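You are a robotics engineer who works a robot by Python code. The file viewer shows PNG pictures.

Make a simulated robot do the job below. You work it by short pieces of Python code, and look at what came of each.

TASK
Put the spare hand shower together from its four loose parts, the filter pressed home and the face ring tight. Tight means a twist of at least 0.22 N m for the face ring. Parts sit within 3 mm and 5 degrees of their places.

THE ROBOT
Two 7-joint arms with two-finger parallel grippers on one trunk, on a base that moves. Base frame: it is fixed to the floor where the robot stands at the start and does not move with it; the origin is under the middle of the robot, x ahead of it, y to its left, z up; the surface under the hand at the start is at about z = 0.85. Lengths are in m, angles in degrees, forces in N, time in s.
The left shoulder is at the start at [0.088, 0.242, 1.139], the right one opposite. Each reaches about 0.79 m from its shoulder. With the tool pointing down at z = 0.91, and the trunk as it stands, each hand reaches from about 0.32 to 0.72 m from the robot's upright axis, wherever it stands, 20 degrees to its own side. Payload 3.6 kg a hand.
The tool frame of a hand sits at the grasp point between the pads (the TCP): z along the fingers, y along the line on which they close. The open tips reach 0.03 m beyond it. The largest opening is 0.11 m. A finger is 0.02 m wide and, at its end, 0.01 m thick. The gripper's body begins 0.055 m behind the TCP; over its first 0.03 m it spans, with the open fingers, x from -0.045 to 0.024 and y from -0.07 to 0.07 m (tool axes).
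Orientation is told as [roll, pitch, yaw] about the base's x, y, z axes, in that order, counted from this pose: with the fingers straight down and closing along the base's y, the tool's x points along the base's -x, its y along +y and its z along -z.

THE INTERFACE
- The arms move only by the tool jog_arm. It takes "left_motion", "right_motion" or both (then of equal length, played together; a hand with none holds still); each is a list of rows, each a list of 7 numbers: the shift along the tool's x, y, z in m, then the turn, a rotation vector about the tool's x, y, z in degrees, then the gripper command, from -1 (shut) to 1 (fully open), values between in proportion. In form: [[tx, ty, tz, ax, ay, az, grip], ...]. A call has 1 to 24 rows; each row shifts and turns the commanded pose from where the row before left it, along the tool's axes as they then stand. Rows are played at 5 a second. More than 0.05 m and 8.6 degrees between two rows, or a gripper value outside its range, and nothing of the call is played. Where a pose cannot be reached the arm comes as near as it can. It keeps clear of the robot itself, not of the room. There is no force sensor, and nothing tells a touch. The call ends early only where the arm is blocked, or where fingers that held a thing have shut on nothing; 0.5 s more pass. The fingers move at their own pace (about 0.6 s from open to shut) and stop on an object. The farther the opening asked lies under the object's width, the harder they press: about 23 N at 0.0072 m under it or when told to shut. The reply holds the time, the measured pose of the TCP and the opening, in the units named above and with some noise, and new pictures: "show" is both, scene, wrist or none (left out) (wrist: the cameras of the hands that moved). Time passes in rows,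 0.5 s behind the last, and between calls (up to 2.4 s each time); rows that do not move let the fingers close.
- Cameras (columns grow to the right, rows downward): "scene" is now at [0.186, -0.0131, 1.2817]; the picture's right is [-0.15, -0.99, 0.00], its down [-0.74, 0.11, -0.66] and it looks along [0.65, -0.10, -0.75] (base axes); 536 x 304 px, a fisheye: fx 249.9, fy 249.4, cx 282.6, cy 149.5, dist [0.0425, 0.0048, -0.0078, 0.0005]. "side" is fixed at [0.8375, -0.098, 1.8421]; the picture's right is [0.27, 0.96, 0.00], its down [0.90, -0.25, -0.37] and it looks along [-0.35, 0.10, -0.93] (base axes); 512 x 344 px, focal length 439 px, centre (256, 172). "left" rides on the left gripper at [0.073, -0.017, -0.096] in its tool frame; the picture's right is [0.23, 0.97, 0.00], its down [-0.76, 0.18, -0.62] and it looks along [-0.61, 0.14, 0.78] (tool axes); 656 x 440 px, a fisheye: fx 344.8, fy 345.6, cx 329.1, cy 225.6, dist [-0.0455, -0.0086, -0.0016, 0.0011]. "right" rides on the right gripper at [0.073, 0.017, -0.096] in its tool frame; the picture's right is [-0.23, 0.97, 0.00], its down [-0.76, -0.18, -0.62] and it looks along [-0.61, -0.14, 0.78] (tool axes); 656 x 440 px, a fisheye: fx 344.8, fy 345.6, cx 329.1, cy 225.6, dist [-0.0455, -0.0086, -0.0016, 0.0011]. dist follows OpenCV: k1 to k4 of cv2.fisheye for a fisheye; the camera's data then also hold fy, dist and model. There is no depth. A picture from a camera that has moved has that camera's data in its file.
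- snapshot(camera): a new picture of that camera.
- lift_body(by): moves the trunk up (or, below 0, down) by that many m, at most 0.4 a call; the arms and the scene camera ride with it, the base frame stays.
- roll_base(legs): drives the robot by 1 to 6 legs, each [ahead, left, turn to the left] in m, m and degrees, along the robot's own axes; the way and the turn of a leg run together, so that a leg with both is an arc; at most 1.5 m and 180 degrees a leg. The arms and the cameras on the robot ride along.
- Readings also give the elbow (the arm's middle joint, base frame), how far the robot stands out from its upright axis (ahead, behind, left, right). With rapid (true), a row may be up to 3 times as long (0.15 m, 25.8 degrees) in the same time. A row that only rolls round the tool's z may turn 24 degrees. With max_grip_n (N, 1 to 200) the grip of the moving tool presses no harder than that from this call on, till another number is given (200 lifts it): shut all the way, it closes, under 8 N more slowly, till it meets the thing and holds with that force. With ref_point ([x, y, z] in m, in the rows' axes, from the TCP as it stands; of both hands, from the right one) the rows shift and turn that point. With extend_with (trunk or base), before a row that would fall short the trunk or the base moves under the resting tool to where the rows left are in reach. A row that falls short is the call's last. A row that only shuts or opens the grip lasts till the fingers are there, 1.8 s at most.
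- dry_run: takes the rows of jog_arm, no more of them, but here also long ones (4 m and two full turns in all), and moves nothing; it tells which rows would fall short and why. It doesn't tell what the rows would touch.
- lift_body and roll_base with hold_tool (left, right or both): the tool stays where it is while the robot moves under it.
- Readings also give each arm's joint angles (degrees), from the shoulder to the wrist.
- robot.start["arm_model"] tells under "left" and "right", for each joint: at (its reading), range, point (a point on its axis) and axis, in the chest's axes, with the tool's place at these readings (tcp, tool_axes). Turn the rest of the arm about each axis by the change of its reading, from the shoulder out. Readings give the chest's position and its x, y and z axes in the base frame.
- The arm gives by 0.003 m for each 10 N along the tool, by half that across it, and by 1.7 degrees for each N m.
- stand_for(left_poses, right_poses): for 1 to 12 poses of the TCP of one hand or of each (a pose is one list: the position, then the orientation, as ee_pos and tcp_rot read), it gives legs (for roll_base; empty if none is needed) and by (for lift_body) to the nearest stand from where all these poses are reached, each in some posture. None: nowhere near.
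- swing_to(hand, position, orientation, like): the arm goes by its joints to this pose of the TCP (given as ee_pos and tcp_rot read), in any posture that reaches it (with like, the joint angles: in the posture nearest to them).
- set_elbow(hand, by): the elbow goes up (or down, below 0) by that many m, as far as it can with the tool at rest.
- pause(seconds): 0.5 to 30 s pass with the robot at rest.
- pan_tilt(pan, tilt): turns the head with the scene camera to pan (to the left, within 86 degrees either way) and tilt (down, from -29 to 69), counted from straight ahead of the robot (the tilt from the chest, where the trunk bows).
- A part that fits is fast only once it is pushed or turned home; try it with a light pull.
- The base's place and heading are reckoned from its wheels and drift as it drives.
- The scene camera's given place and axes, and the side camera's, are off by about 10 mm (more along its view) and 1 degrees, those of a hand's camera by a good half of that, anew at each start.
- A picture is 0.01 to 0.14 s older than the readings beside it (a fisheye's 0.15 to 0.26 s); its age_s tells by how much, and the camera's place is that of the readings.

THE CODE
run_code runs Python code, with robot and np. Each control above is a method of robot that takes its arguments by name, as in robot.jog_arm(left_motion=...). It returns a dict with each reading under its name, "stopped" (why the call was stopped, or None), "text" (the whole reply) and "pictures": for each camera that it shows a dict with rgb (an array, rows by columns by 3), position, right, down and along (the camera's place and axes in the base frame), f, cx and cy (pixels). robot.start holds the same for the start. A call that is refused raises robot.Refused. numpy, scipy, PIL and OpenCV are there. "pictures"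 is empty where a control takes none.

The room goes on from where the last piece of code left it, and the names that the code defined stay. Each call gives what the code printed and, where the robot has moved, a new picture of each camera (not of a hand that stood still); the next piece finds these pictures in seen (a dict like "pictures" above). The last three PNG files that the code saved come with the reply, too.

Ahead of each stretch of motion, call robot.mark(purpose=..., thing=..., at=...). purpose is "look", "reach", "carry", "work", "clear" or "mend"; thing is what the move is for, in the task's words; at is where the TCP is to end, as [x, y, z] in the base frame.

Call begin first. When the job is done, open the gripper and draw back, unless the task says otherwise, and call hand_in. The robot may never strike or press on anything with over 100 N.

Request:
begin()

```text
The code runs in /workdir/runs/start0.
time_s: 0.0
left_ee_pos: [0.4567, 0.1585, 1.1608]
left_tcp_rot: [0.0, 0.0, -0.1]
left_finger_gap: 0.1101
left_joint angles: [138.1, 35.8, -99.8, 99.5, 162.7, -120.3, 104.4]
left_elbow: [0.3048, 0.4024, 1.2996]
right_ee_pos: [0.3958, -0.1996, 1.1965]
right_tcp_rot: [0.0, 0.1, 0.0]
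right_finger_gap: 0.11
right_joint angles: [139.4, 45.6, -89.5, 108.6, -105.5, 135.9, -162.5]
right_elbow: [0.2763, -0.4453, 1.2873]
trunk travel left (down, up): [-0.256, 0.507]
robot x, y, heading: [0.0006, 0.0017, 0.1]
stands out: [0.512, 0.27, 0.469, 0.507]
chest position: [0.069, -0.0001, 1.1416]
chest axes: [[0.9818, 0.0, -0.1901], [0.0, 1.0, 0.0], [0.1901, 0.0, 0.9818]]
head pan, tilt: [-8.5, 48.6]
at 0 s; pictures: scene, right, left, side
```

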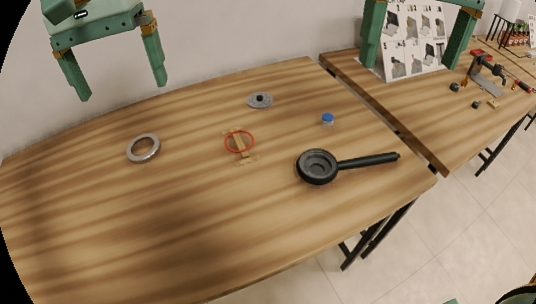

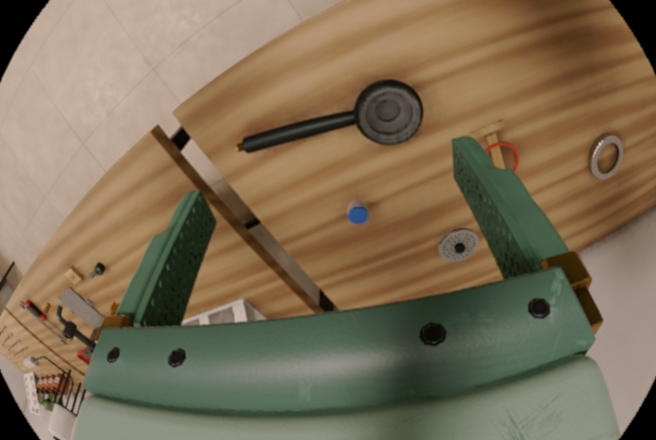

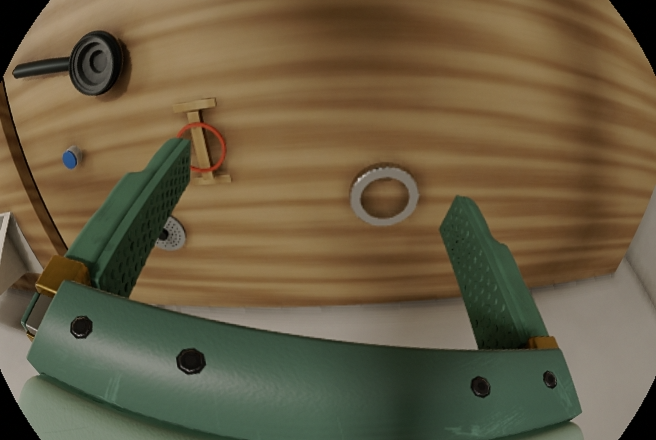

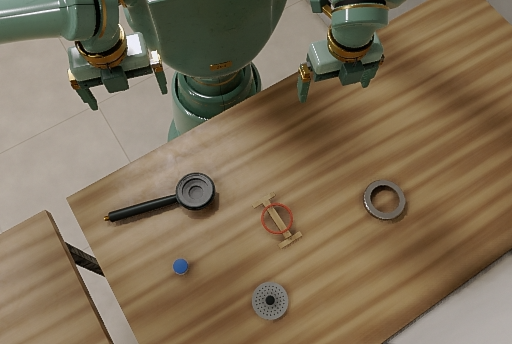

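```python
import numpy as np, cv2
from PIL import Image
S=robot.start
print(S.keys())
print(S['text'])
for k,p in S['pictures'].items():
    print(k,{a:b for a,b in p.items() if a!='rgb'}, p['rgb'].shape)
def save(img,name,box=None,s=3):
    im=Image.fromarray(np.asarray(img).astype(np.uint8))
    if box: im=im.crop(box)
    im=im.resize((int(im.width*s),int(im.height*s)),Image.LANCZOS); im.save(name)
save(S['pictures']['scene']['rgb'],'a.png',None,3)
save(S['pictures']['side']['rgb'],'b.png',(80,140,440,344),4)
save(S['pictures']['right']['rgb'],'c.png',(200,50,656,300),3)
print(S['arm_model'])
```

```text
dict_keys(['stopped', 'text', 'time_s', 'left_ee_pos', 'left_tcp_rot', 'left_finger_gap', 'left_joint angles', 'left_elbow', 'right_ee_pos', 'right_tcp_rot', 'right_finger_gap', 'right_joint angles', 'right_elbow', 'trunk travel left (down, up)', 'robot x, y, heading', 'stands out', 'chest position', 'chest axes', 'head pan, tilt', 'pictures', 'arm_model'])
time_s: 0.0
left_ee_pos: [0.4567, 0.1585, 1.1608]
left_tcp_rot: [0.0, 0.0, -0.1]
left_finger_gap: 0.1101
left_joint angles: [138.1, 35.8, -99.8, 99.5, 162.7, -120.3, 104.4]
left_elbow: [0.3048, 0.4024, 1.2996]
right_ee_pos: [0.3958, -0.1996, 1.1965]
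right_tcp_rot: [0.0, 0.1, 0.0]
right_finger_gap: 0.11
right_joint angles: [139.4, 45.6, -89.5, 108.6, -105.5, 135.9, -162.5]
right_elbow: [0.2763, -0.4453, 1.2873]
trunk travel left (down, up): [-0.256, 0.507]
robot x, y, heading: [0.0006, 0.0017, 0.1]
stands out: [0.512, 0.27, 0.469, 0.507]
chest position: [0.069, -0.0001, 1.1416]
chest axes: [[0.9818, 0.0, -0.1901], [0.0, 1.0, 0.0], [0.1901, 0.0, 0.9818]]
head pan, tilt: [-8.5, 48.6]
scene {'position': array([ 0.186 , -0.0131,  1.2817]), 'right': array([-1.477e-01, -9.890e-01,  1.000e-04]), 'down': array([-0.7424,  0.1108, -0.6607]), 'along': array([ 0.6534, -0.0976, -0.7507]), 'f': 249.9, 'cx': 282.6, 'cy': 149.5, 'fy': 249.4, 'dist': array([ 0.0425,  0.0048, -0.0078,  0.0005]), 'model': 'fisheye', 'age_s': 0.242} (304, 536, 3)
right {'position': array([ 0.324 , -0.1844,  1.2938]), 'right': array([0.2271, 0.9739, 0.0014]), 'down': array([ 0.7627, -0.1788,  0.6216]), 'along': array([ 0.6055, -0.1402, -0.7834]), 'f': 344.8, 'cx': 329.1, 'cy': 225.6, 'fy': 345.6, 'dist': array([-0.0455, -0.0086, -0.0016,  0.0011]), 'model': 'fisheye', 'age_s': 0.256} (440, 656, 3)
left {'position': array([0.3841, 0.1411, 1.2564]), 'right': array([-2.287e-01,  9.735e-01, -4.000e-04]), 'down': array([0.7617, 0.1792, 0.6226]), 'along': array([ 0.6063,  0.142 , -0.7824]), 'f': 344.8, 'cx': 329.1, 'cy': 225.6, 'fy': 345.6, 'dist': array([-0.0455, -0.0086, -0.0016,  0.0011]), 'model': 'fisheye', 'age_s': 0.225} (440, 656, 3)
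side {'position': array([ 0.8375, -0.098 ,  1.8421]), 'right': array([0.2662, 0.9639, 0.    ]), 'down': array([ 0.8962, -0.2475, -0.3682]), 'along': array([-0.3549,  0.098 , -0.9297]), 'f': 438.9, 'cx': 256.0, 'cy': 172.0, 'age_s': 0.097} (344, 512, 3)
{'left': {'at': [138.12, 35.75, -99.78, 99.53, 162.66, -120.34, 104.39], 'range': [[-66.0, 170.0], [-23.0, 147.0], [-147.0, 147.0], [2.0, 144.0], [-164.0, 164.0], [-164.0, 164.0], [-172.0, 172.0]], 'point': [[0.0193, 0.1737, 0.0002], [0.0193, 0.2417, 0.0002], [0.07, 0.2964, 0.0568], [0.2031, 0.4007, 0.198], [0.2593, 0.3321, 0.2364], [0.3404, 0.1586, 0.2777], [0.3508, 0.1586, 0.2237]], 'axis': [[0.0, -1.0, 0.0], [-0.7449, 0.0, 0.6671], [-0.5414, -0.5843, -0.6045], [0.6679, 0.1378, -0.7314], [-0.4139, 0.8855, -0.2112], [-0.9187, 0.2145, 0.3316], [-0.1901, 0.0, 0.9818]], 'slides': [False, False, False, False, False, False, False], 'tcp': [0.3765, 0.1586, 0.0912], 'tool_axes': [[-0.9818, -0.0008, -0.1901], [-0.0008, 1.0, -0.0002], [0.1901, 0.0, -0.9818]]}, 'right': {'at': [139.4, 45.59, -89.52, 108.63, -105.46, 135.94, -162.49], 'range': [[-66.0, 170.0], [-23.0, 147.0], [-147.0, 147.0], [2.0, 144.0], [-164.0, 164.0], [-164.0, 164.0], [-172.0, 172.0]], 'point': [[0.0193, -0.1737, 0.0002], [0.0193, -0.2417, 0.0002], [0.0619, -0.3085, 0.0499], [0.1747, -0.4441, 0.182], [0.2181, -0.3752, 0.2341], [0.2747, -0.2007, 0.3025], [0.2851, -0.2007, 0.2485]], 'axis': [[0.0, -1.0, 0.0], [0.7597, 0.0, -0.6503], [0.4551, -0.7143, 0.5317], [-0.7636, -0.0059, 0.6457], [0.2887, 0.8913, 0.3496], [-0.1613, 0.8255, -0.5408], [0.1898, -0.0003, -0.9818]], 'slides': [False, False, False, False, False, False, False], 'tcp': [0.3107, -0.2007, 0.116], 'tool_axes': [[-0.9818, -0.0005, -0.1898], [-0.0004, 1.0, -0.0004], [0.1898, -0.0003, -0.9818]]}}
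at 0 s; pictures: a.png, b.png, c.png
```

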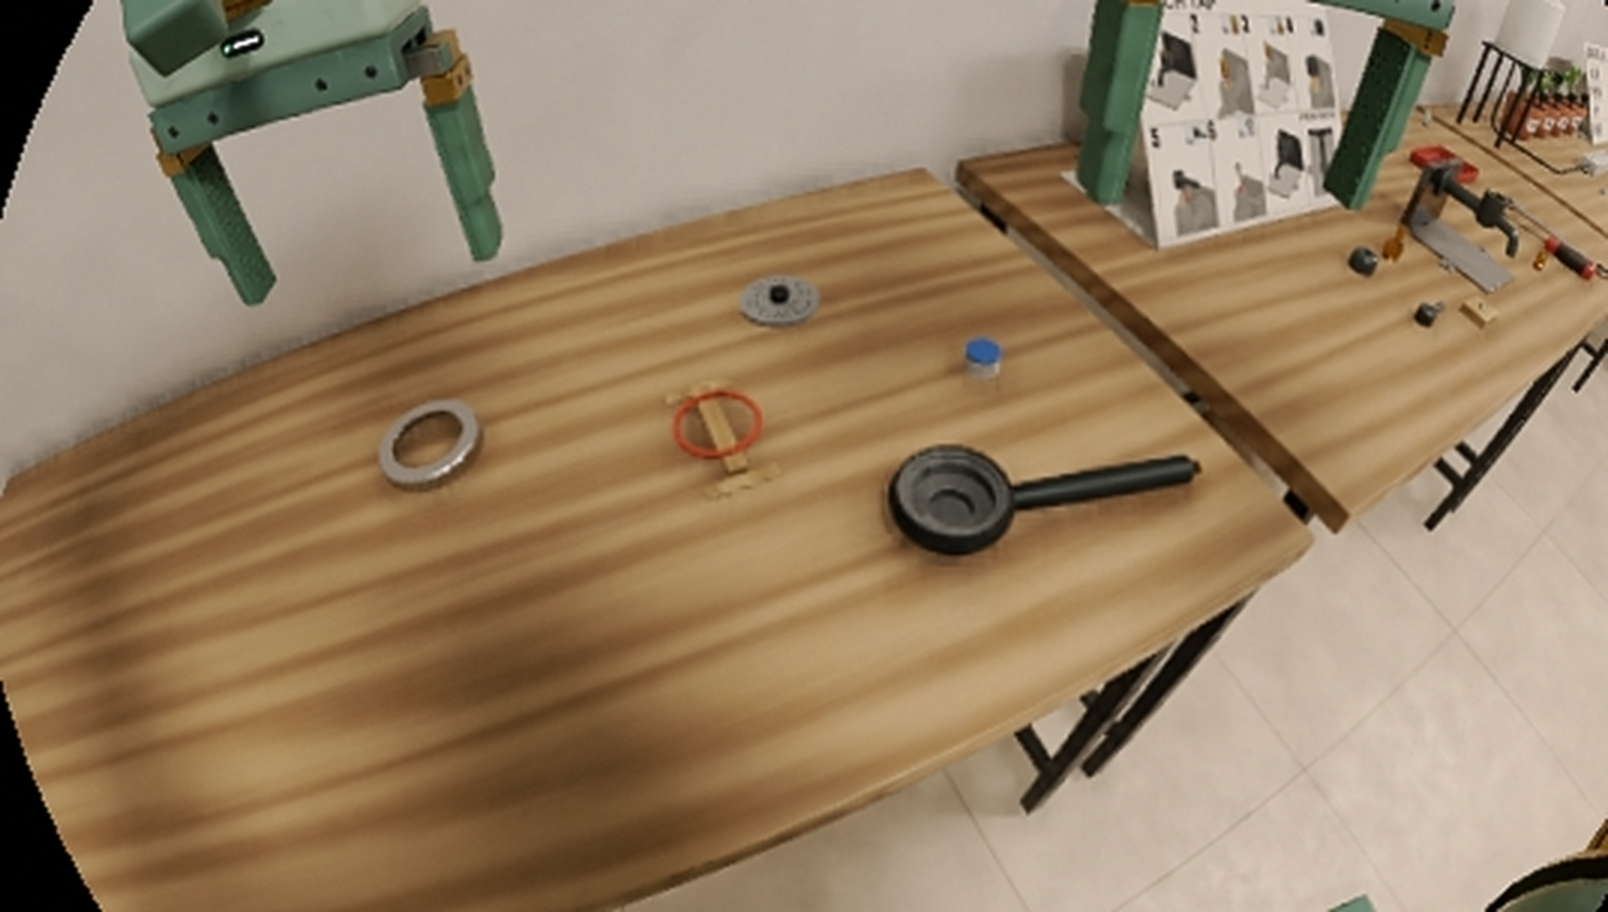

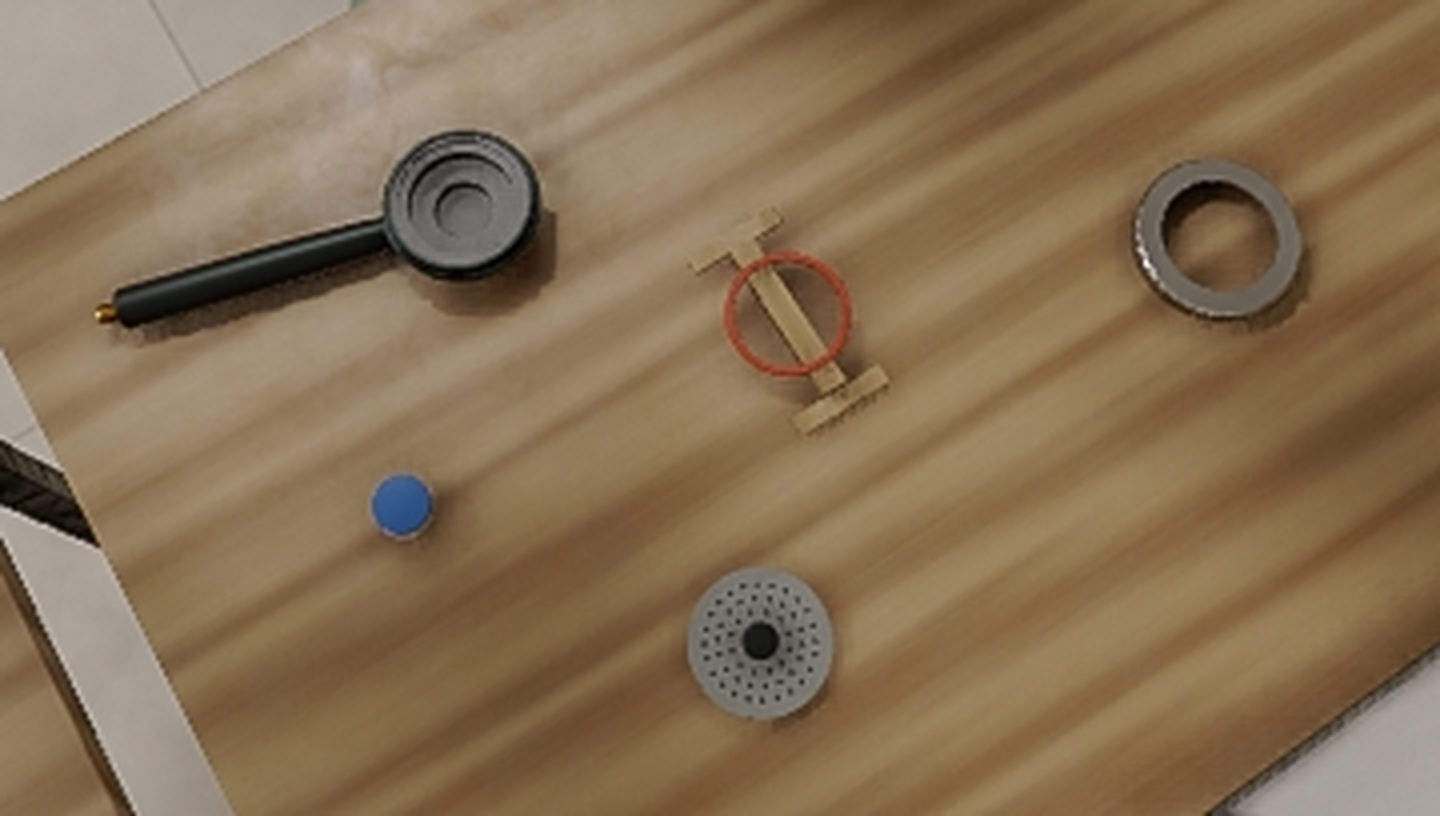

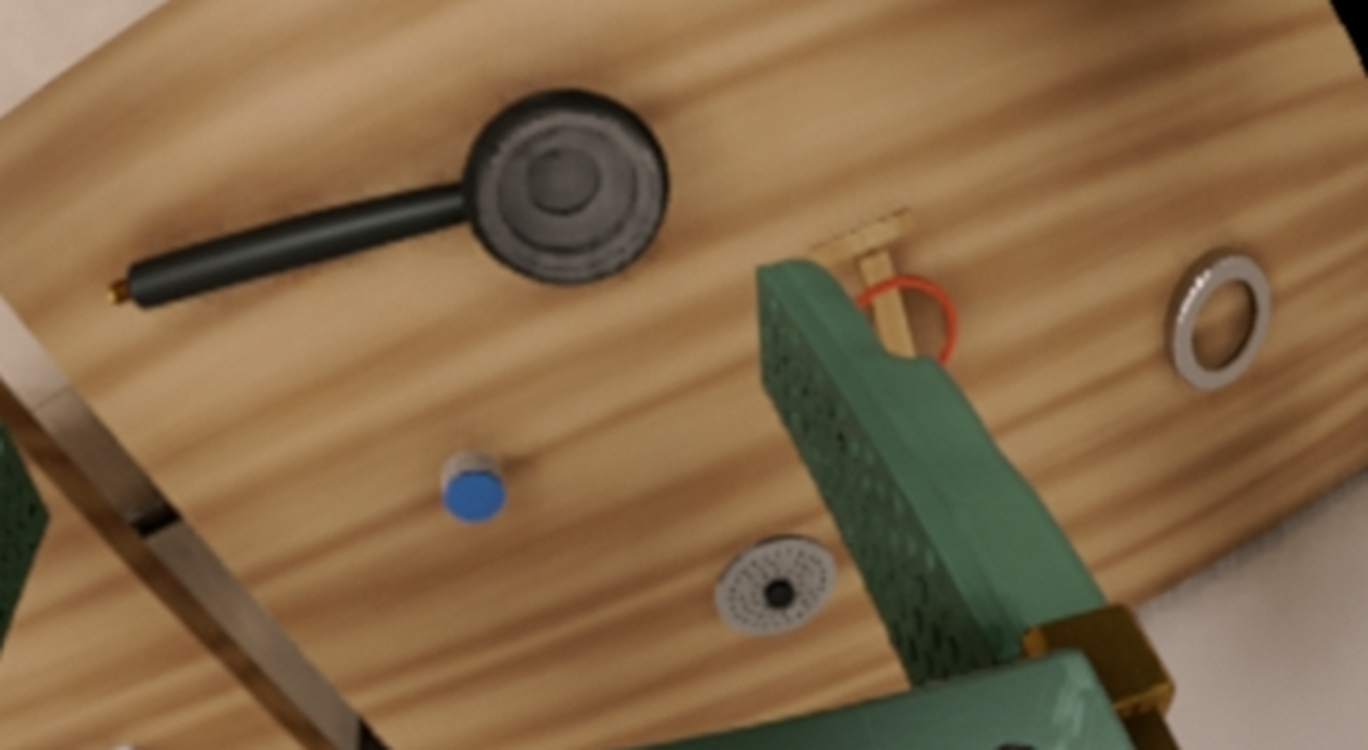

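```python
from scipy.spatial.transform import Rotation as Rot
from scipy.optimize import least_squares
def snap(cam,n=1):
    acc=None
    for i in range(n):
        r=robot.snapshot(camera=cam)
        p=r['pictures'][cam]
        acc=p['rgb'].astype(float) if acc is None else acc+p['rgb']
    q=dict(p); q['rgb']=np.clip(acc/n,0,255)
    q['reading']={k:v for k,v in r.items() if k!='pictures'}
    return q
r=robot.snapshot(camera='side'); print(r['text'], r.keys())
P0={c:snap(c,6) for c in ['scene','side','left','right']}
print(P0['right']['reading'])
save(P0['scene']['rgb'],'a.png',(210,80,410,200),7)
save(P0['side']['rgb'],'b.png',(150,160,310,330),7)
save(P0['left']['rgb'],'c.png',(0,20,260,260),5)
```

```text
taken dict_keys(['stopped', 'text', 'taken', 'pictures'])
{'stopped': None, 'text': 'taken', 'taken': ''}
at 0 s; pictures: a.png, b.png, c.png
```

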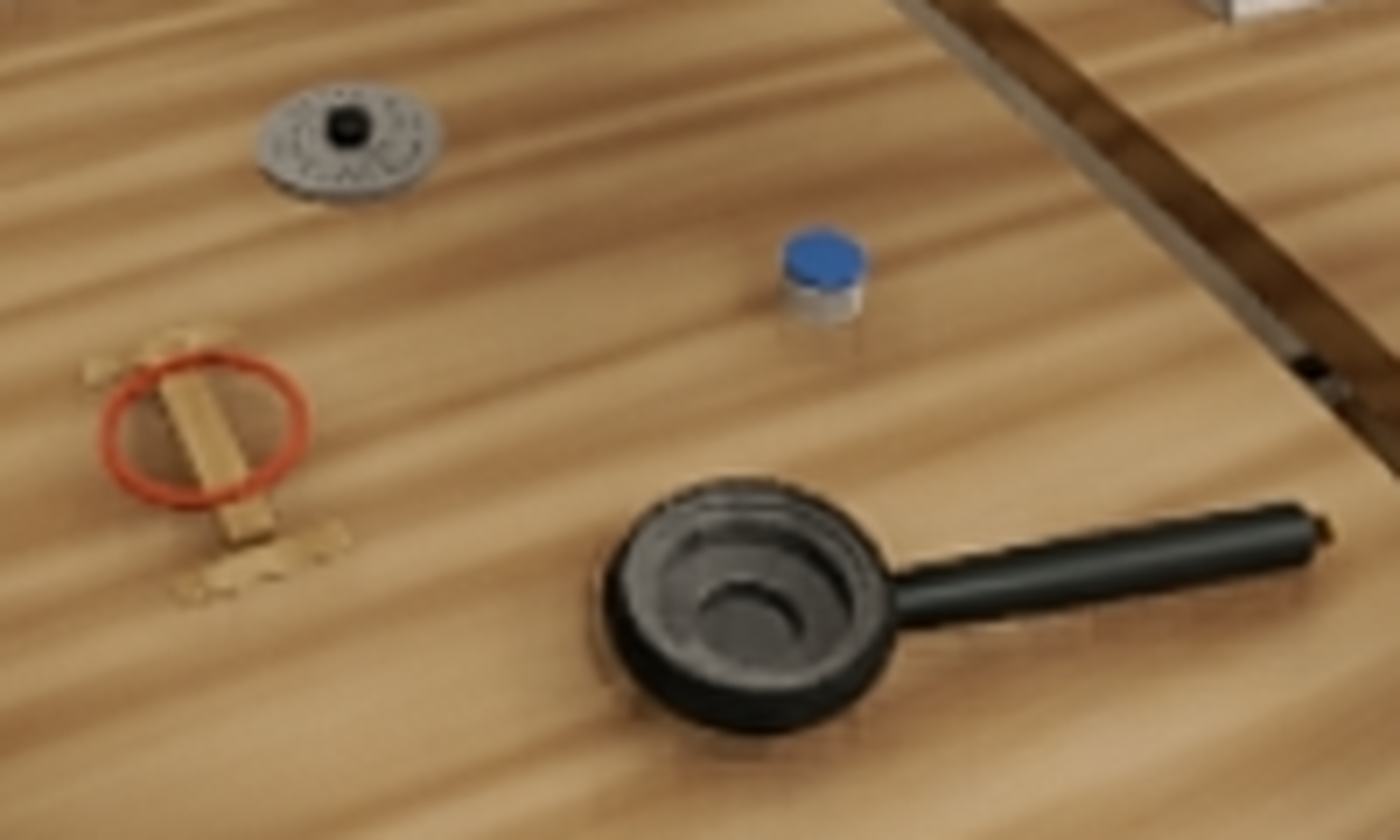

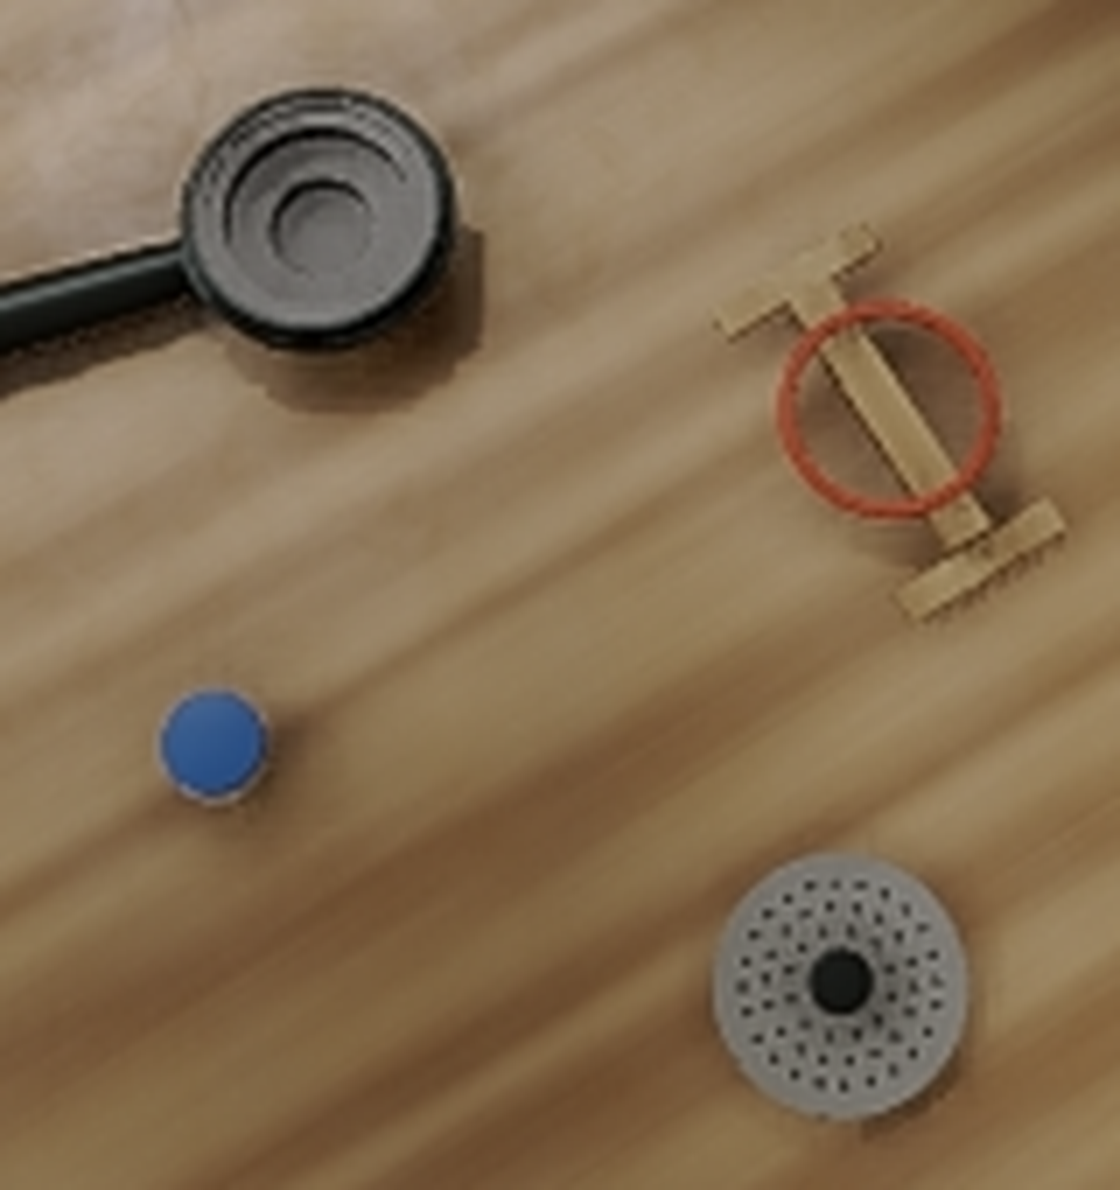

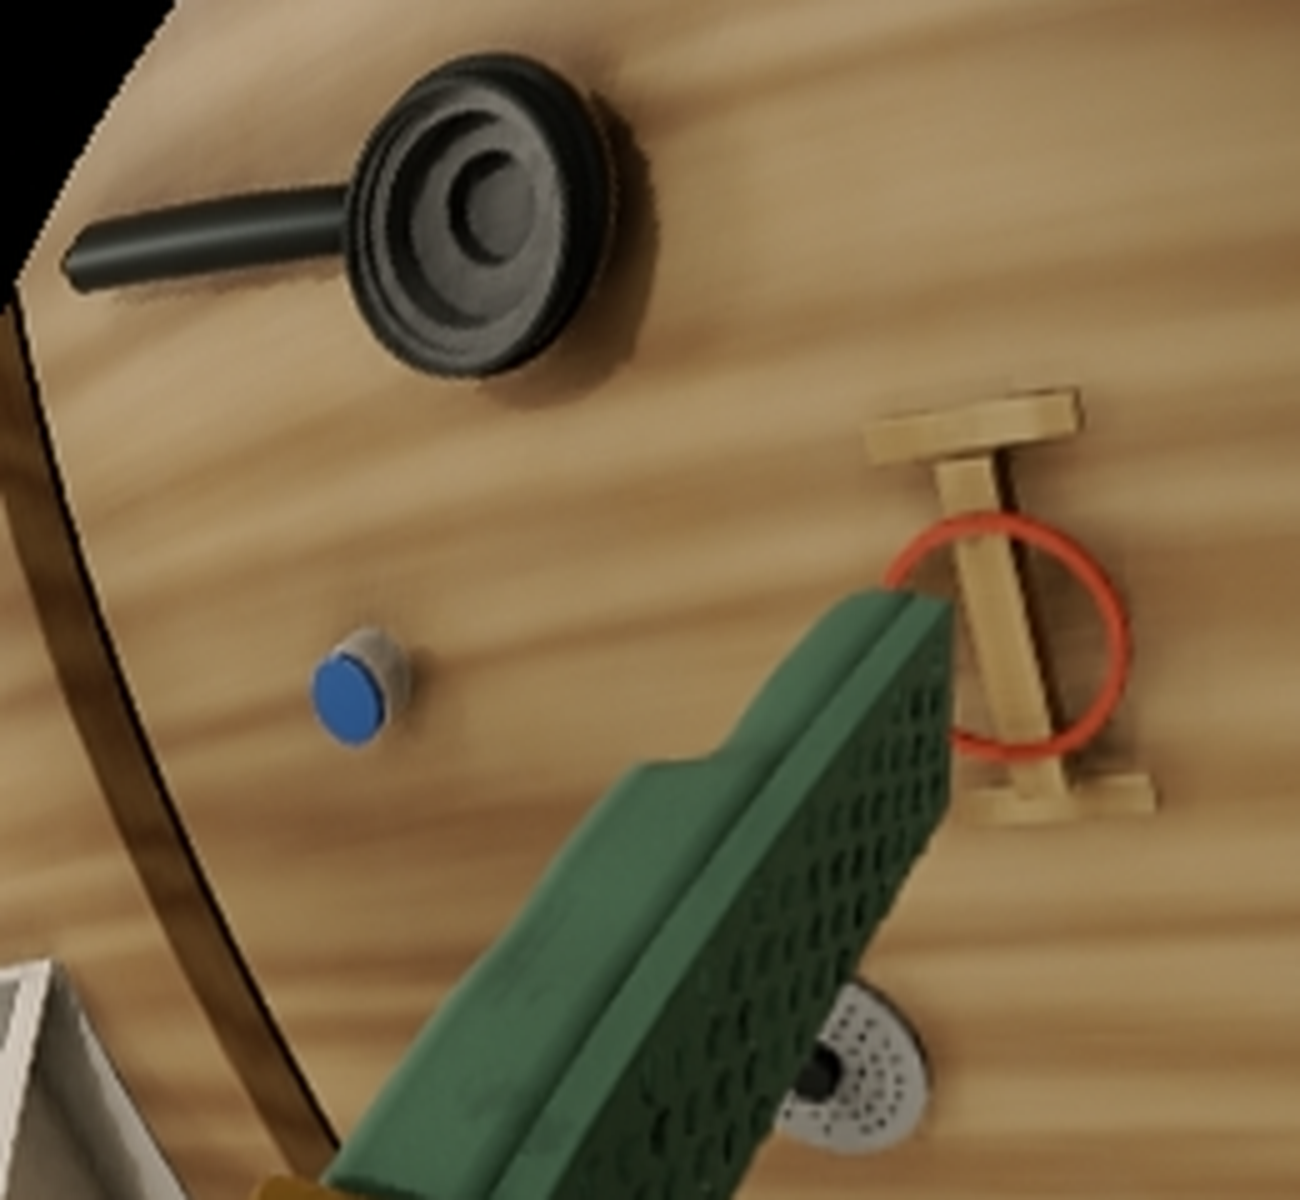

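```python
def camR(p):
    R=np.array([p['right'],p['down'],p['along']],float).T
    U,_,Vt=np.linalg.svd(R); return U@Vt
def proj_c(p,Xc):
    Xc=np.atleast_2d(Xc)
    if p.get('model')=='fisheye':
        r=np.hypot(Xc[:,0],Xc[:,1]); th=np.arctan2(r,Xc[:,2]); k=p['dist']
        td=th*(1+k[0]*th**2+k[1]*th**4+k[2]*th**6+k[3]*th**8)
        s=td/np.maximum(r,1e-12)
        return np.c_[p['cx']+p['f']*Xc[:,0]*s, p['cy']+p['fy']*Xc[:,1]*s]
    return np.c_[p['cx']+p['f']*Xc[:,0]/Xc[:,2], p['cy']+p['f']*Xc[:,1]/Xc[:,2]]
def proj(p,X):
    return proj_c(p,(np.atleast_2d(X)-p['position'])@camR(p))
def ray_c(p,uv):
    uv=np.atleast_2d(np.array(uv,float))
    x=(uv[:,0]-p['cx'])/p['f']; y=(uv[:,1]-p['cy'])/p.get('fy',p['f'])
    if p.get('model')=='fisheye':
        td=np.hypot(x,y); th=td.copy(); k=p['dist']
        for i in range(20):
            f=th*(1+k[0]*th**2+k[1]*th**4+k[2]*th**6+k[3]*th**8)-td
            th-=f/(1+3*k[0]*th**2+5*k[1]*th**4+7*k[2]*th**6+9*k[3]*th**8)
        s=np.sin(th)/np.maximum(td,1e-12)
        return np.c_[x*s,y*s,np.cos(th)]
    d=np.c_[x,y,np.ones_like(x)]; return d/np.linalg.norm(d,axis=1)[:,None]
def ray(p,uv): return ray_c(p,uv)@camR(p).T
def onz(p,uv,z):
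    d=ray(p,uv); t=(z-p['position'][2])/d[:,2]; return p['position']+d*t[:,None]
def tri(obs):
    A=np.zeros((3,3));b=np.zeros(3)
    for p,uv in obs:
        d=ray(p,uv)[0];M=np.eye(3)-np.outer(d,d);A+=M;b+=M@p['position']
    X=np.linalg.solve(A,b)
    return X,[np.round(proj(p,X)[0]-uv,1) for p,uv in obs]
np.set_printoptions(precision=4,suppress=True,linewidth=160)
def cc(box,s,u,v): return np.array([box[0]+u/s-0.5,box[1]+v/s-0.5])
sc=lambda u,v:(P0['scene'],cc((210,80),7,u,v))
sd=lambda u,v:(P0['side'],cc((150,160),7,u,v))
lf=lambda u,v:(P0['left'],cc((0,20),5,u,v))
rt=lambda u,v:(P0['right'],cc((200,50),3,u,v))
print('filter top',tri([sc(824,259),sd(213,743),lf(347,698),rt(474,495)]))
print('oring',tri([sc(204,430),sd(889,408),lf(1005,635),rt(903,327)]))
print('knob',tri([sc(348,120),sd(841,982),rt(780,594)]))
print('head rim',tri([sc(748,585),sd(315,212),lf(457,223),rt(570,195)]))
print('tip',tri([sc(1330,527),(P0['side'],cc((80,140),4,97,314)),lf(62,266),rt(110,294)]))
print('ring',tri([(P0['scene'],cc((0,0),3,429,438)),(P0['side'],cc((80,140),4,1221,237)),(P0['left'],np.array([384,196.])),rt(1222,322)]))
save(P0['left']['rgb'],'a.png',(330,140,440,250),10)
save(P0['right']['rgb'],'b.png',(330,60,450,240),7)
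save(P0['scene']['rgb'],'c.png',(110,115,180,180),14)
```

```text
filter top (array([ 0.6379, -0.2087,  0.8752]), [array([ 5.6, -2. ]), array([ 2.9, -0. ]), array([ 3.2, -2.5]), array([2.6, 0.2])])
oring (array([0.5882, 0.0227, 0.87  ]), [array([ 2.6, -1.3]), array([ 1.3, -0.1]), array([ 2.5, -4. ]), array([1.1, 1.6])])
knob (array([ 0.7583, -0.0409,  0.8612]), [array([ 3.1, -0.4]), array([2.1, 0.3]), array([ 2.3, -1.4])])
head rim (array([ 0.4819, -0.1392,  0.8907]), [array([ 6.5, -1.3]), array([2.9, 0.4]), array([ 2.3, -1.5]), array([ 3.5, -0.5])])
tip (array([ 0.4887, -0.3501,  0.8735]), [array([ 7.6, -2. ]), array([4.8, 0.7]), array([ 2.9, -2. ]), array([2.4, 0.8])])
ring (array([0.6133, 0.2729, 0.8681]), [array([ 0.3, -1. ]), array([-0.8,  1.6]), array([ 1.2, -2.6]), array([ 1.6, -0.2])])
at 0 s; pictures: a.png, b.png, c.png
```

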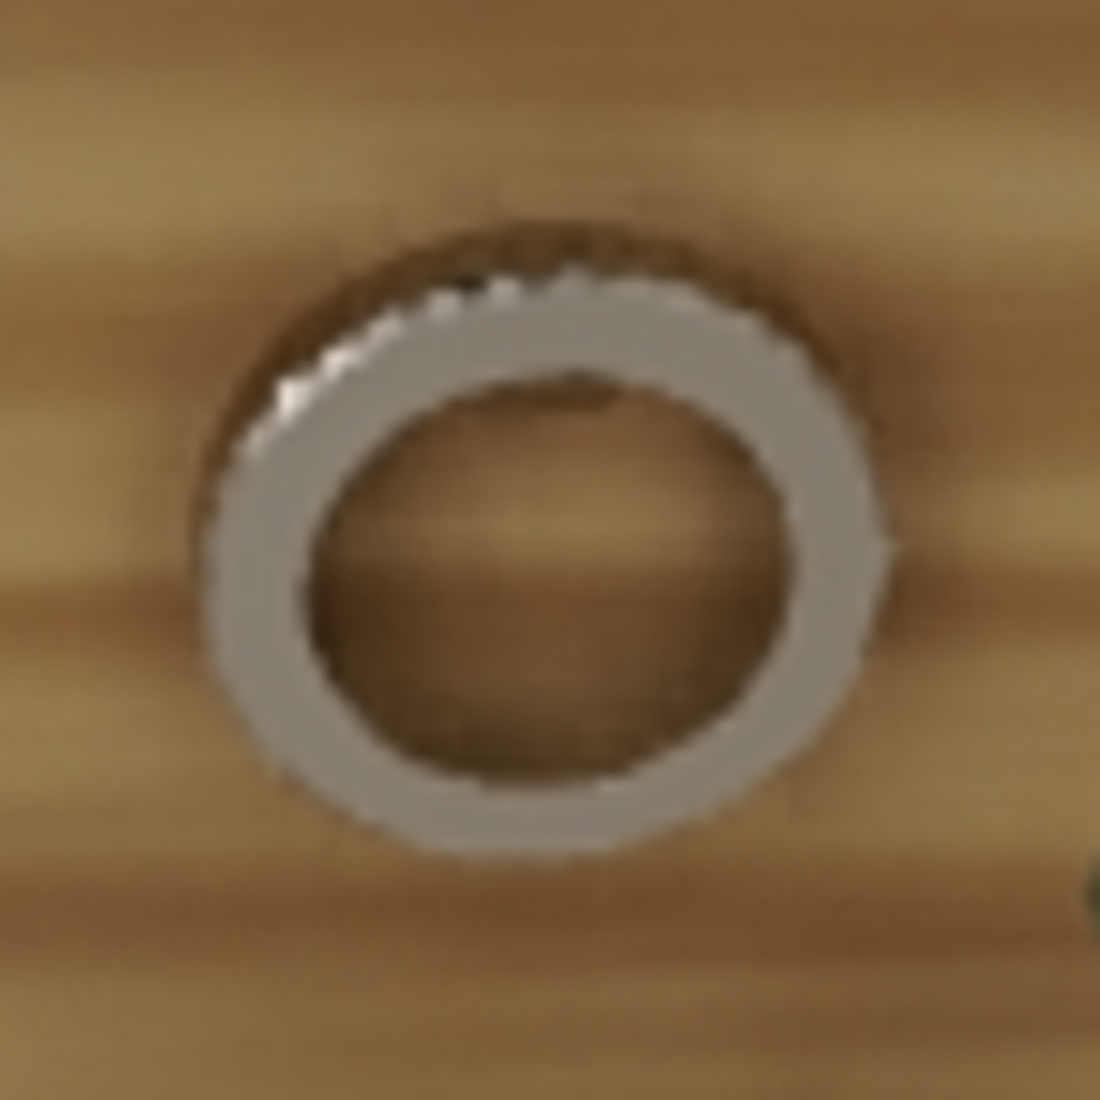

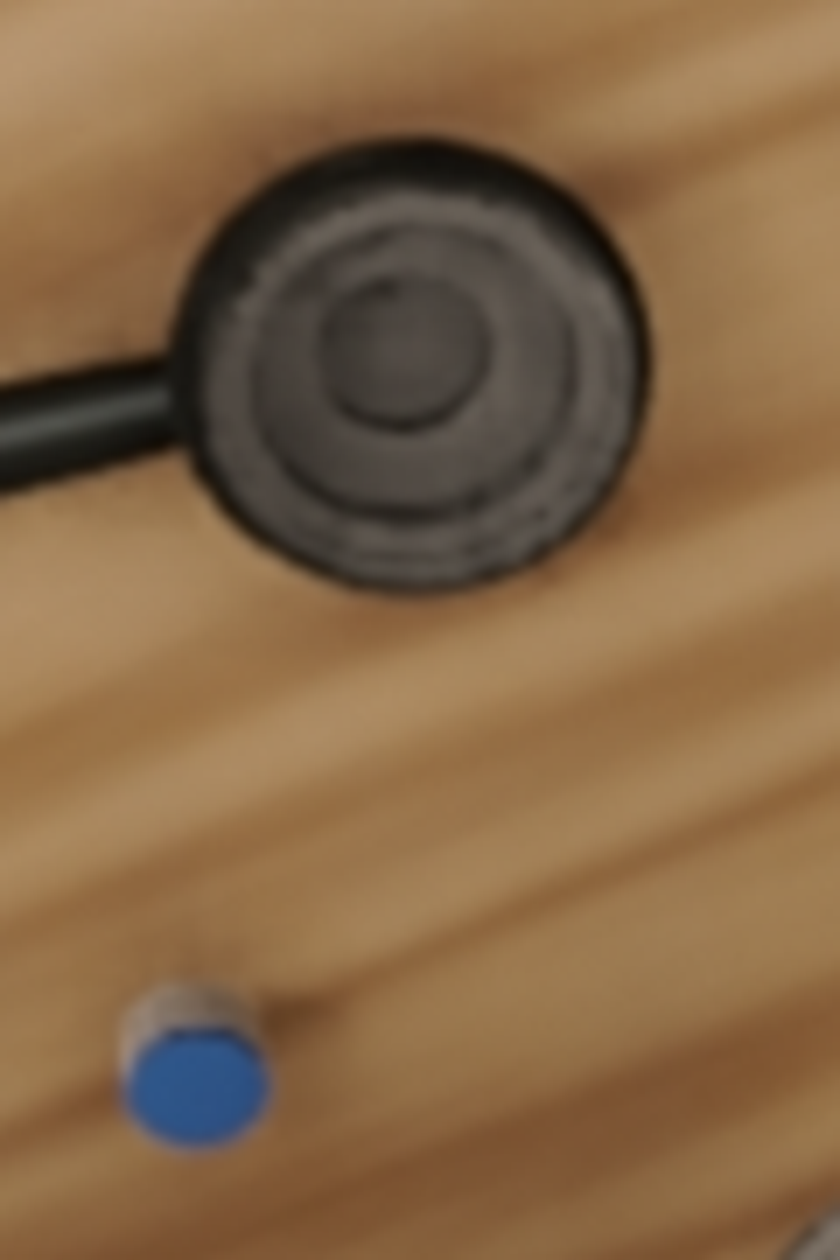

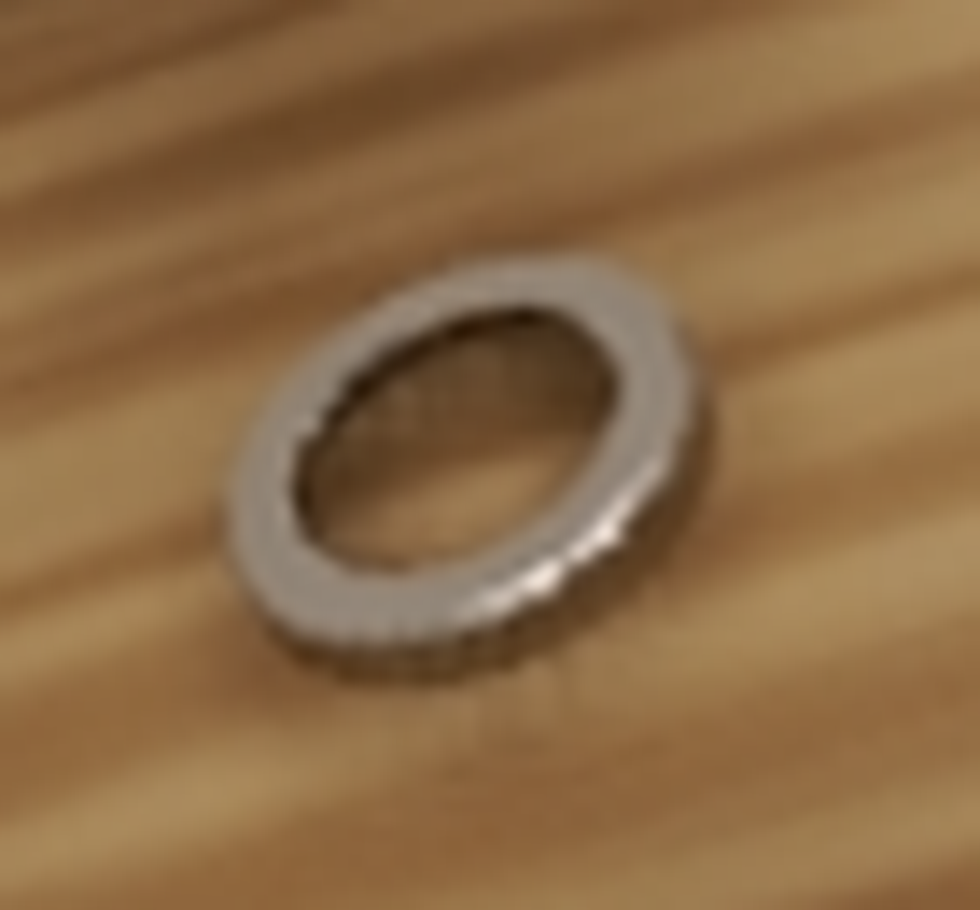

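```python
R0=np.diag([-1.,1,-1])
def rpy2R(rpy): return Rot.from_euler('xyz',rpy,degrees=True).as_matrix()@R0
def R2rpy(R): return Rot.from_matrix(R@R0).as_euler('xyz',degrees=True)
def rows_between(p0,Ra,poses):
    rows=[]
    for p,R,g in poses:
        t=Ra.T@(np.array(p)-p0); a=Rot.from_matrix(Ra.T@R).as_rotvec(degrees=True)
        rows.append([*map(float,t),*map(float,a),float(g)]); p0=np.array(p,float);Ra=R
    return rows
cmd={h:[np.array(S[h+'_ee_pos'],float),rpy2R(S[h+'_tcp_rot']),1.0] for h in ['left','right']}
def dry(h,poses):
    rows=rows_between(cmd[h][0],cmd[h][1],[(p,rpy2R(r),1) for p,r in poses])
    return robot.dry_run(**{h+'_motion':rows})['text']
for h,ps in [('right',[([0.638,-0.209,0.89],[0,0,0])]),('right',[([0.758,-0.041,0.885],[0,0,0])]),('right',[([0.758,-0.041,0.885],[0,0,20])]),('left',[([0.758,-0.041,0.885],[0,0,0])]),('left',[([0.613,0.273,0.88],[0,0,0])]),('left',[([0.482,-0.139,0.91],[0,0,0])]),('right',[([0.588,0.023,0.89],[0,0,10])])]:
    print(h,ps,dry(h,ps))
print(robot.stand_for(left_poses=[[0.613,0.273,0.88,0,0,0],[0.482,-0.139,0.91,0,0,0],[0.588,0.023,0.89,0,0,10]],right_poses=[[0.638,-0.209,0.89,0,0,0],[0.758,-0.041,0.885,0,0,0],[0.482,-0.139,0.91,0,0,0],[0.485,-0.3,0.885,0,0,90]])['text'])
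for i in range(3):
    p=robot.snapshot(camera='right')['pictures']['right']; print(p['position'],p['along'])
print(onz(P0['side'],[[67,198],[250,101],[420,10],[140,343],[400,335],[511,250]],0.85))
```

```text
right [([0.638, -0.209, 0.89], [0, 0, 0])] right hand would fall short: row 1 (row 1: joint 7 at its end (1 is at the shoulder); short by 0.003 m and 0.0 degrees; another posture of the arm reaches the last pose; with extend_with the robot looks for a place from which the rows are in reach)
right [([0.758, -0.041, 0.885], [0, 0, 0])] right hand would fall short: row 1 (row 1: joint 7 at its end (1 is at the shoulder); short by 0.167 m and 0.0 degrees; no clear posture reaches the last pose from here; it does with the base 0.1 m ahead and 0.0 to the left and the trunk moved by -0.15; with extend_with the robot looks for a place from which the rows are in reach)
right [([0.758, -0.041, 0.885], [0, 0, 20])] right hand would fall short: row 1 (row 1: joint 7 at its end (1 is at the shoulder); short by 0.241 m and 10.0 degrees; no clear posture reaches the last pose from here; it does with the base 0.1 m ahead and 0.0 to the left and the trunk moved by -0.15; with extend_with the robot looks for a place from which the rows are in reach)
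left [([0.758, -0.041, 0.885], [0, 0, 0])] left hand would fall short: row 1 (row 1: the arm is stretched; short by 0.159 m and 0.0 degrees; no clear posture reaches the last pose from here; it does with the base 0.2 m ahead and 0.0 to the left; with extend_with the robot looks for a place from which the rows are in reach)
left [([0.613, 0.273, 0.88], [0, 0, 0])] every row is in reach
left [([0.482, -0.139, 0.91], [0, 0, 0])] every row is in reach
right [([0.588, 0.023, 0.89], [0, 0, 10])] every row is in reach
legs: None
by: None
[ 0.324  -0.1844  1.2938] [ 0.6055 -0.1402 -0.7834]
[ 0.324  -0.1844  1.2938] [ 0.6055 -0.1402 -0.7834]
[ 0.324  -0.1844  1.2938] [ 0.6055 -0.1402 -0.7834]
[[ 0.4033 -0.4439  0.85  ]
 [ 0.2634  0.0444  0.85  ]
 [ 0.1049  0.5888  0.85  ]
 [ 0.7671 -0.332   0.85  ]
 [ 0.8982  0.2019  0.85  ]
 [ 0.7966  0.5142  0.85  ]]
at 0 s; pictures: scene, side
```

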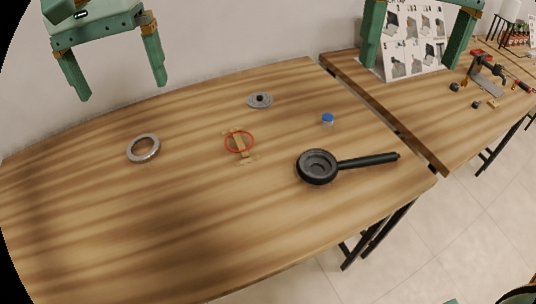

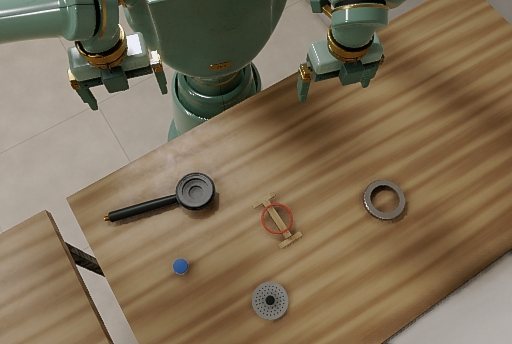

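```python
AM=S['arm_model']
def fk_chest(h,q,full=False):
    m=AM[h]; R=np.eye(3); t=np.zeros(3); pts=[]
    for i in range(7):
        a=np.array(m['axis'][i]);a=a/np.linalg.norm(a);p=np.array(m['point'][i])
        pts.append(R@p+t)
        Ri=Rot.from_rotvec(a*np.radians(q[i]-m['at'][i])).as_matrix()
        t=R@(p-Ri@p)+t; R=R@Ri
    P=R@np.array(m['tcp'])+t; RR=R@np.array(m['tool_axes']).T
    return (P,RR,pts) if full else (P,RR)
Cc=np.array(S['chest position']);CR=np.array(S['chest axes']).T
for h in ['left','right']:
    P,RR,pts=fk_chest(h,AM[h]['at'],True); print(CR@P+Cc,R2rpy(CR@RR))
    for e in [2,15,30,45,60,90,120,144]:
        q=list(AM[h]['at']);q[3]=e
        P,RR,pts=fk_chest(h,q,True); print(e,round(np.linalg.norm(pts[5]-pts[1]),3),end='; ')
    print(np.linalg.norm(P-pts[5]))
L=[[0.613,0.273,0.88,0,0,0],[0.482,-0.139,0.91,0,0,-30]]
for Rr in [[[0.638,-0.209,0.89,0,0,0],[0.758,-0.041,0.885,0,0,0]],[[0.758,-0.041,0.885,0,0,0],[0.482,-0.139,0.91,0,0,0]],[[0.758,-0.041,0.885,0,0,0],[0.485,-0.3,0.885,0,0,90]],[[0.758,-0.041,0.885,0,0,0],[0.485,-0.3,0.885,0,0,-90]]]:
    print(robot.stand_for(left_poses=L,right_poses=Rr)['text'].replace('\n',' '),'|',robot.stand_for(right_poses=Rr)['text'].replace('\n',' '))
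save(P0['side']['rgb'],'a.png',(0,0,420,220),3)
```

```text
[0.456  0.1585 1.1596] [-0.0013  0.      0.0465]
2 0.601; 15 0.603; 30 0.595; 45 0.577; 60 0.549; 90 0.466; 120 0.351; 144 0.242; 0.18996173298851532
[ 0.3961 -0.2008  1.1964] [-0.0177  0.0169  0.0278]
2 0.601; 15 0.602; 30 0.595; 45 0.577; 60 0.549; 90 0.466; 120 0.351; 144 0.242; 0.18994275453409637
legs: [[0.15, -0.15, 0.0], [0.0, 0.0, 15.0]] by: 0.0 | legs: [[0.075, 0.075, 0.0], [0.0, 0.0, 30.0]] by: 0.0
legs: [[0.15, -0.15, 0.0], [0.0, 0.0, 15.0]] by: 0.0 | legs: [[0.075, 0.15, 0.0], [0.0, 0.0, 30.0]] by: 0.0
legs: None by: None | legs: [[0.075, 0.075, 0.0], [0.0, 0.0, 30.0]] by: 0.0
legs: None by: None | legs: [[0.075, 0.075, 0.0], [0.0, 0.0, 30.0]] by: 0.0
at 0 s; pictures: scene, side, a.png
```

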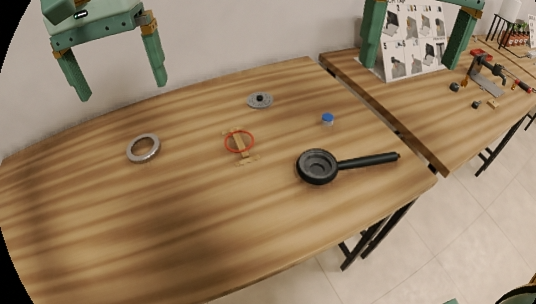

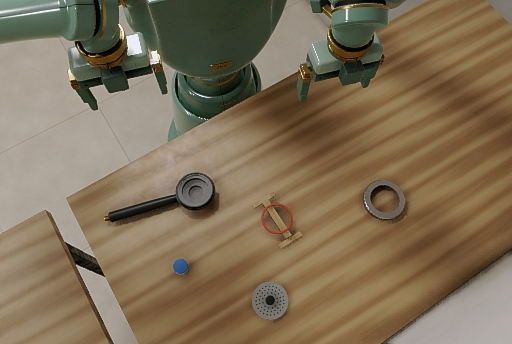

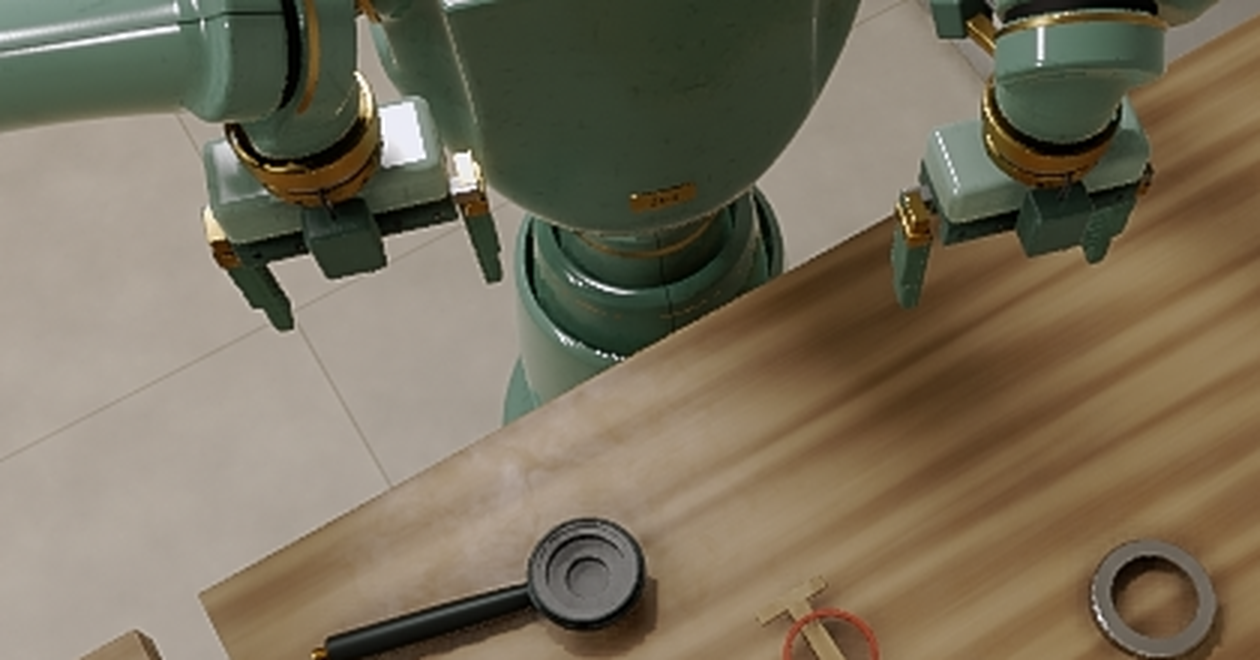

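```python
print('legs',onz(P0['scene'],[[343,270],[339,245],[364,257]],0.0))
print('corner',onz(P0['scene'],[[437,179]],0.85),onz(P0['right'],[[173,112]],0.85))
def dry_at(b,h,poses):
    Rz=Rot.from_euler('z',b[2],degrees=True).as_matrix(); t=np.array([b[0],b[1],0])
    rows=rows_between(cmd[h][0],cmd[h][1],[(Rz.T@(np.array(p)-t),Rz.T@rpy2R(r),1) for p,r in poses])
    return robot.dry_run(**{h+'_motion':rows})['text']
H=[0.482,-0.139]
def seqL(y1,y2,y3,y4):
    return [([0.638,-0.209,1.0],[0,0,y1]),([0.638,-0.209,0.895],[0,0,y1]),([*H,0.97],[0,0,y1]),([*H,0.90],[0,0,y1]),
     ([0.588,0.023,0.97],[0,0,y2]),([0.588,0.023,0.89],[0,0,y2]),([*H,0.92],[0,0,y2]),
     ([0.758,-0.041,0.97],[0,0,y3]),([0.758,-0.041,0.885],[0,0,y3]),([*H,0.92],[0,0,y3]),
     ([0.613,0.273,0.97],[0,0,y4]),([0.613,0.273,0.88],[0,0,y4]),([*H,0.91],[0,0,y4])]+[([*H,0.91],[0,0,y4-30*k]) for k in range(1,10)]
for b in [(0.12,-0.2,0),(0.13,-0.24,0),(0.12,-0.2,-8)]:
    print(b,dry_at(b,'left',seqL(0,10,0,0)))
    print(b,dry_at(b,'right',[([0.487,-0.34,0.97],[0,-35,-88]),([0.487,-0.31,0.885],[0,-35,-88])]))
print(rpy2R([0,-35,-88]),rpy2R([0,35,-88]))
```

```text
legs [[ 0.4448 -0.3633  0.    ]
 [ 0.5838 -0.3772  0.    ]
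 [ 0.4887 -0.4931  0.    ]]
corner [[ 0.4179 -0.4116  0.85  ]] [[ 0.4121 -0.4358  0.85  ]]
(0.12, -0.2, 0) every row is in reach
(0.12, -0.2, 0) every row is in reach
(0.13, -0.24, 0) every row is in reach
(0.13, -0.24, 0) every row is in reach
(0.12, -0.2, -8) every row is in reach
(0.12, -0.2, -8) every row is in reach
[[-0.0286  0.9994  0.02  ]
 [ 0.8187  0.0349 -0.5732]
 [-0.5736 -0.     -0.8192]] [[-0.0286  0.9994 -0.02  ]
 [ 0.8187  0.0349  0.5732]
 [ 0.5736  0.     -0.8192]]
at 0 s; pictures: scene, side
```

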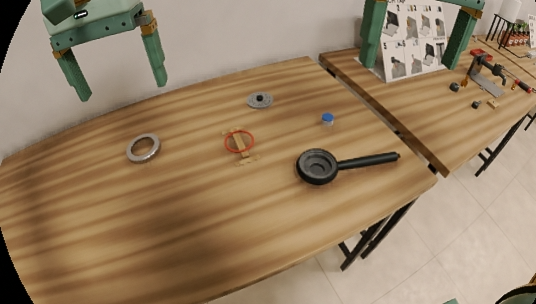

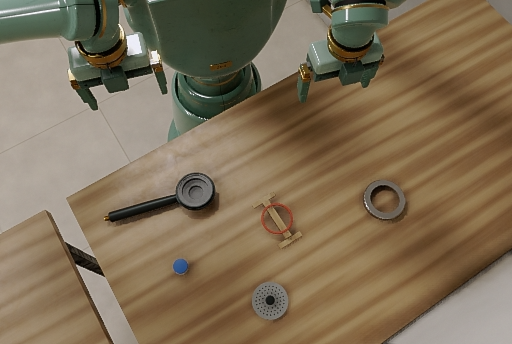

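```python
t=dry_at((0.12,-0.2,0),'right',[([0.487,-0.36,0.97],[0,30,-88]),([0.487,-0.31,0.885],[0,30,-88])]); print(t)
if 'every' in t:
    robot.mark(purpose='reach',thing='hand shower and its loose parts',at=[0.577,-0.042,1.16])
    r=robot.roll_base(legs=[[0.12,-0.2,0.0]]); print(r['text'])
```

```text
every row is in reach
time_s: 2.5
left_ee_pos: [0.5815, -0.0436, 1.1597]
left_tcp_rot: [0.0, 0.1, -0.1]
left_finger_gap: 0.1101
left_joint angles: [138.1, 35.7, -99.8, 99.5, 162.7, -120.4, 104.4]
left_elbow: [0.4318, 0.1989, 1.3009]
right_ee_pos: [0.5218, -0.4024, 1.1964]
right_tcp_rot: [0.0, 0.1, 0.0]
right_finger_gap: 0.11
right_joint angles: [139.4, 45.6, -89.5, 108.6, -105.4, 136.0, -162.5]
right_elbow: [0.4001, -0.645, 1.2877]
trunk travel left (down, up): [-0.256, 0.507]
robot x, y, heading: [0.1228, -0.1994, 0.3]
stands out: [0.512, 0.309, 0.468, 0.508]
chest position: [0.1924, -0.2025, 1.1433]
chest axes: [[0.9817, 0.0, -0.1904], [0.0001, 1.0, 0.0004], [0.1904, -0.0004, 0.9817]]
head pan, tilt: [-8.5, 48.6]
at 3 s; pictures: scene, right, left, side
```

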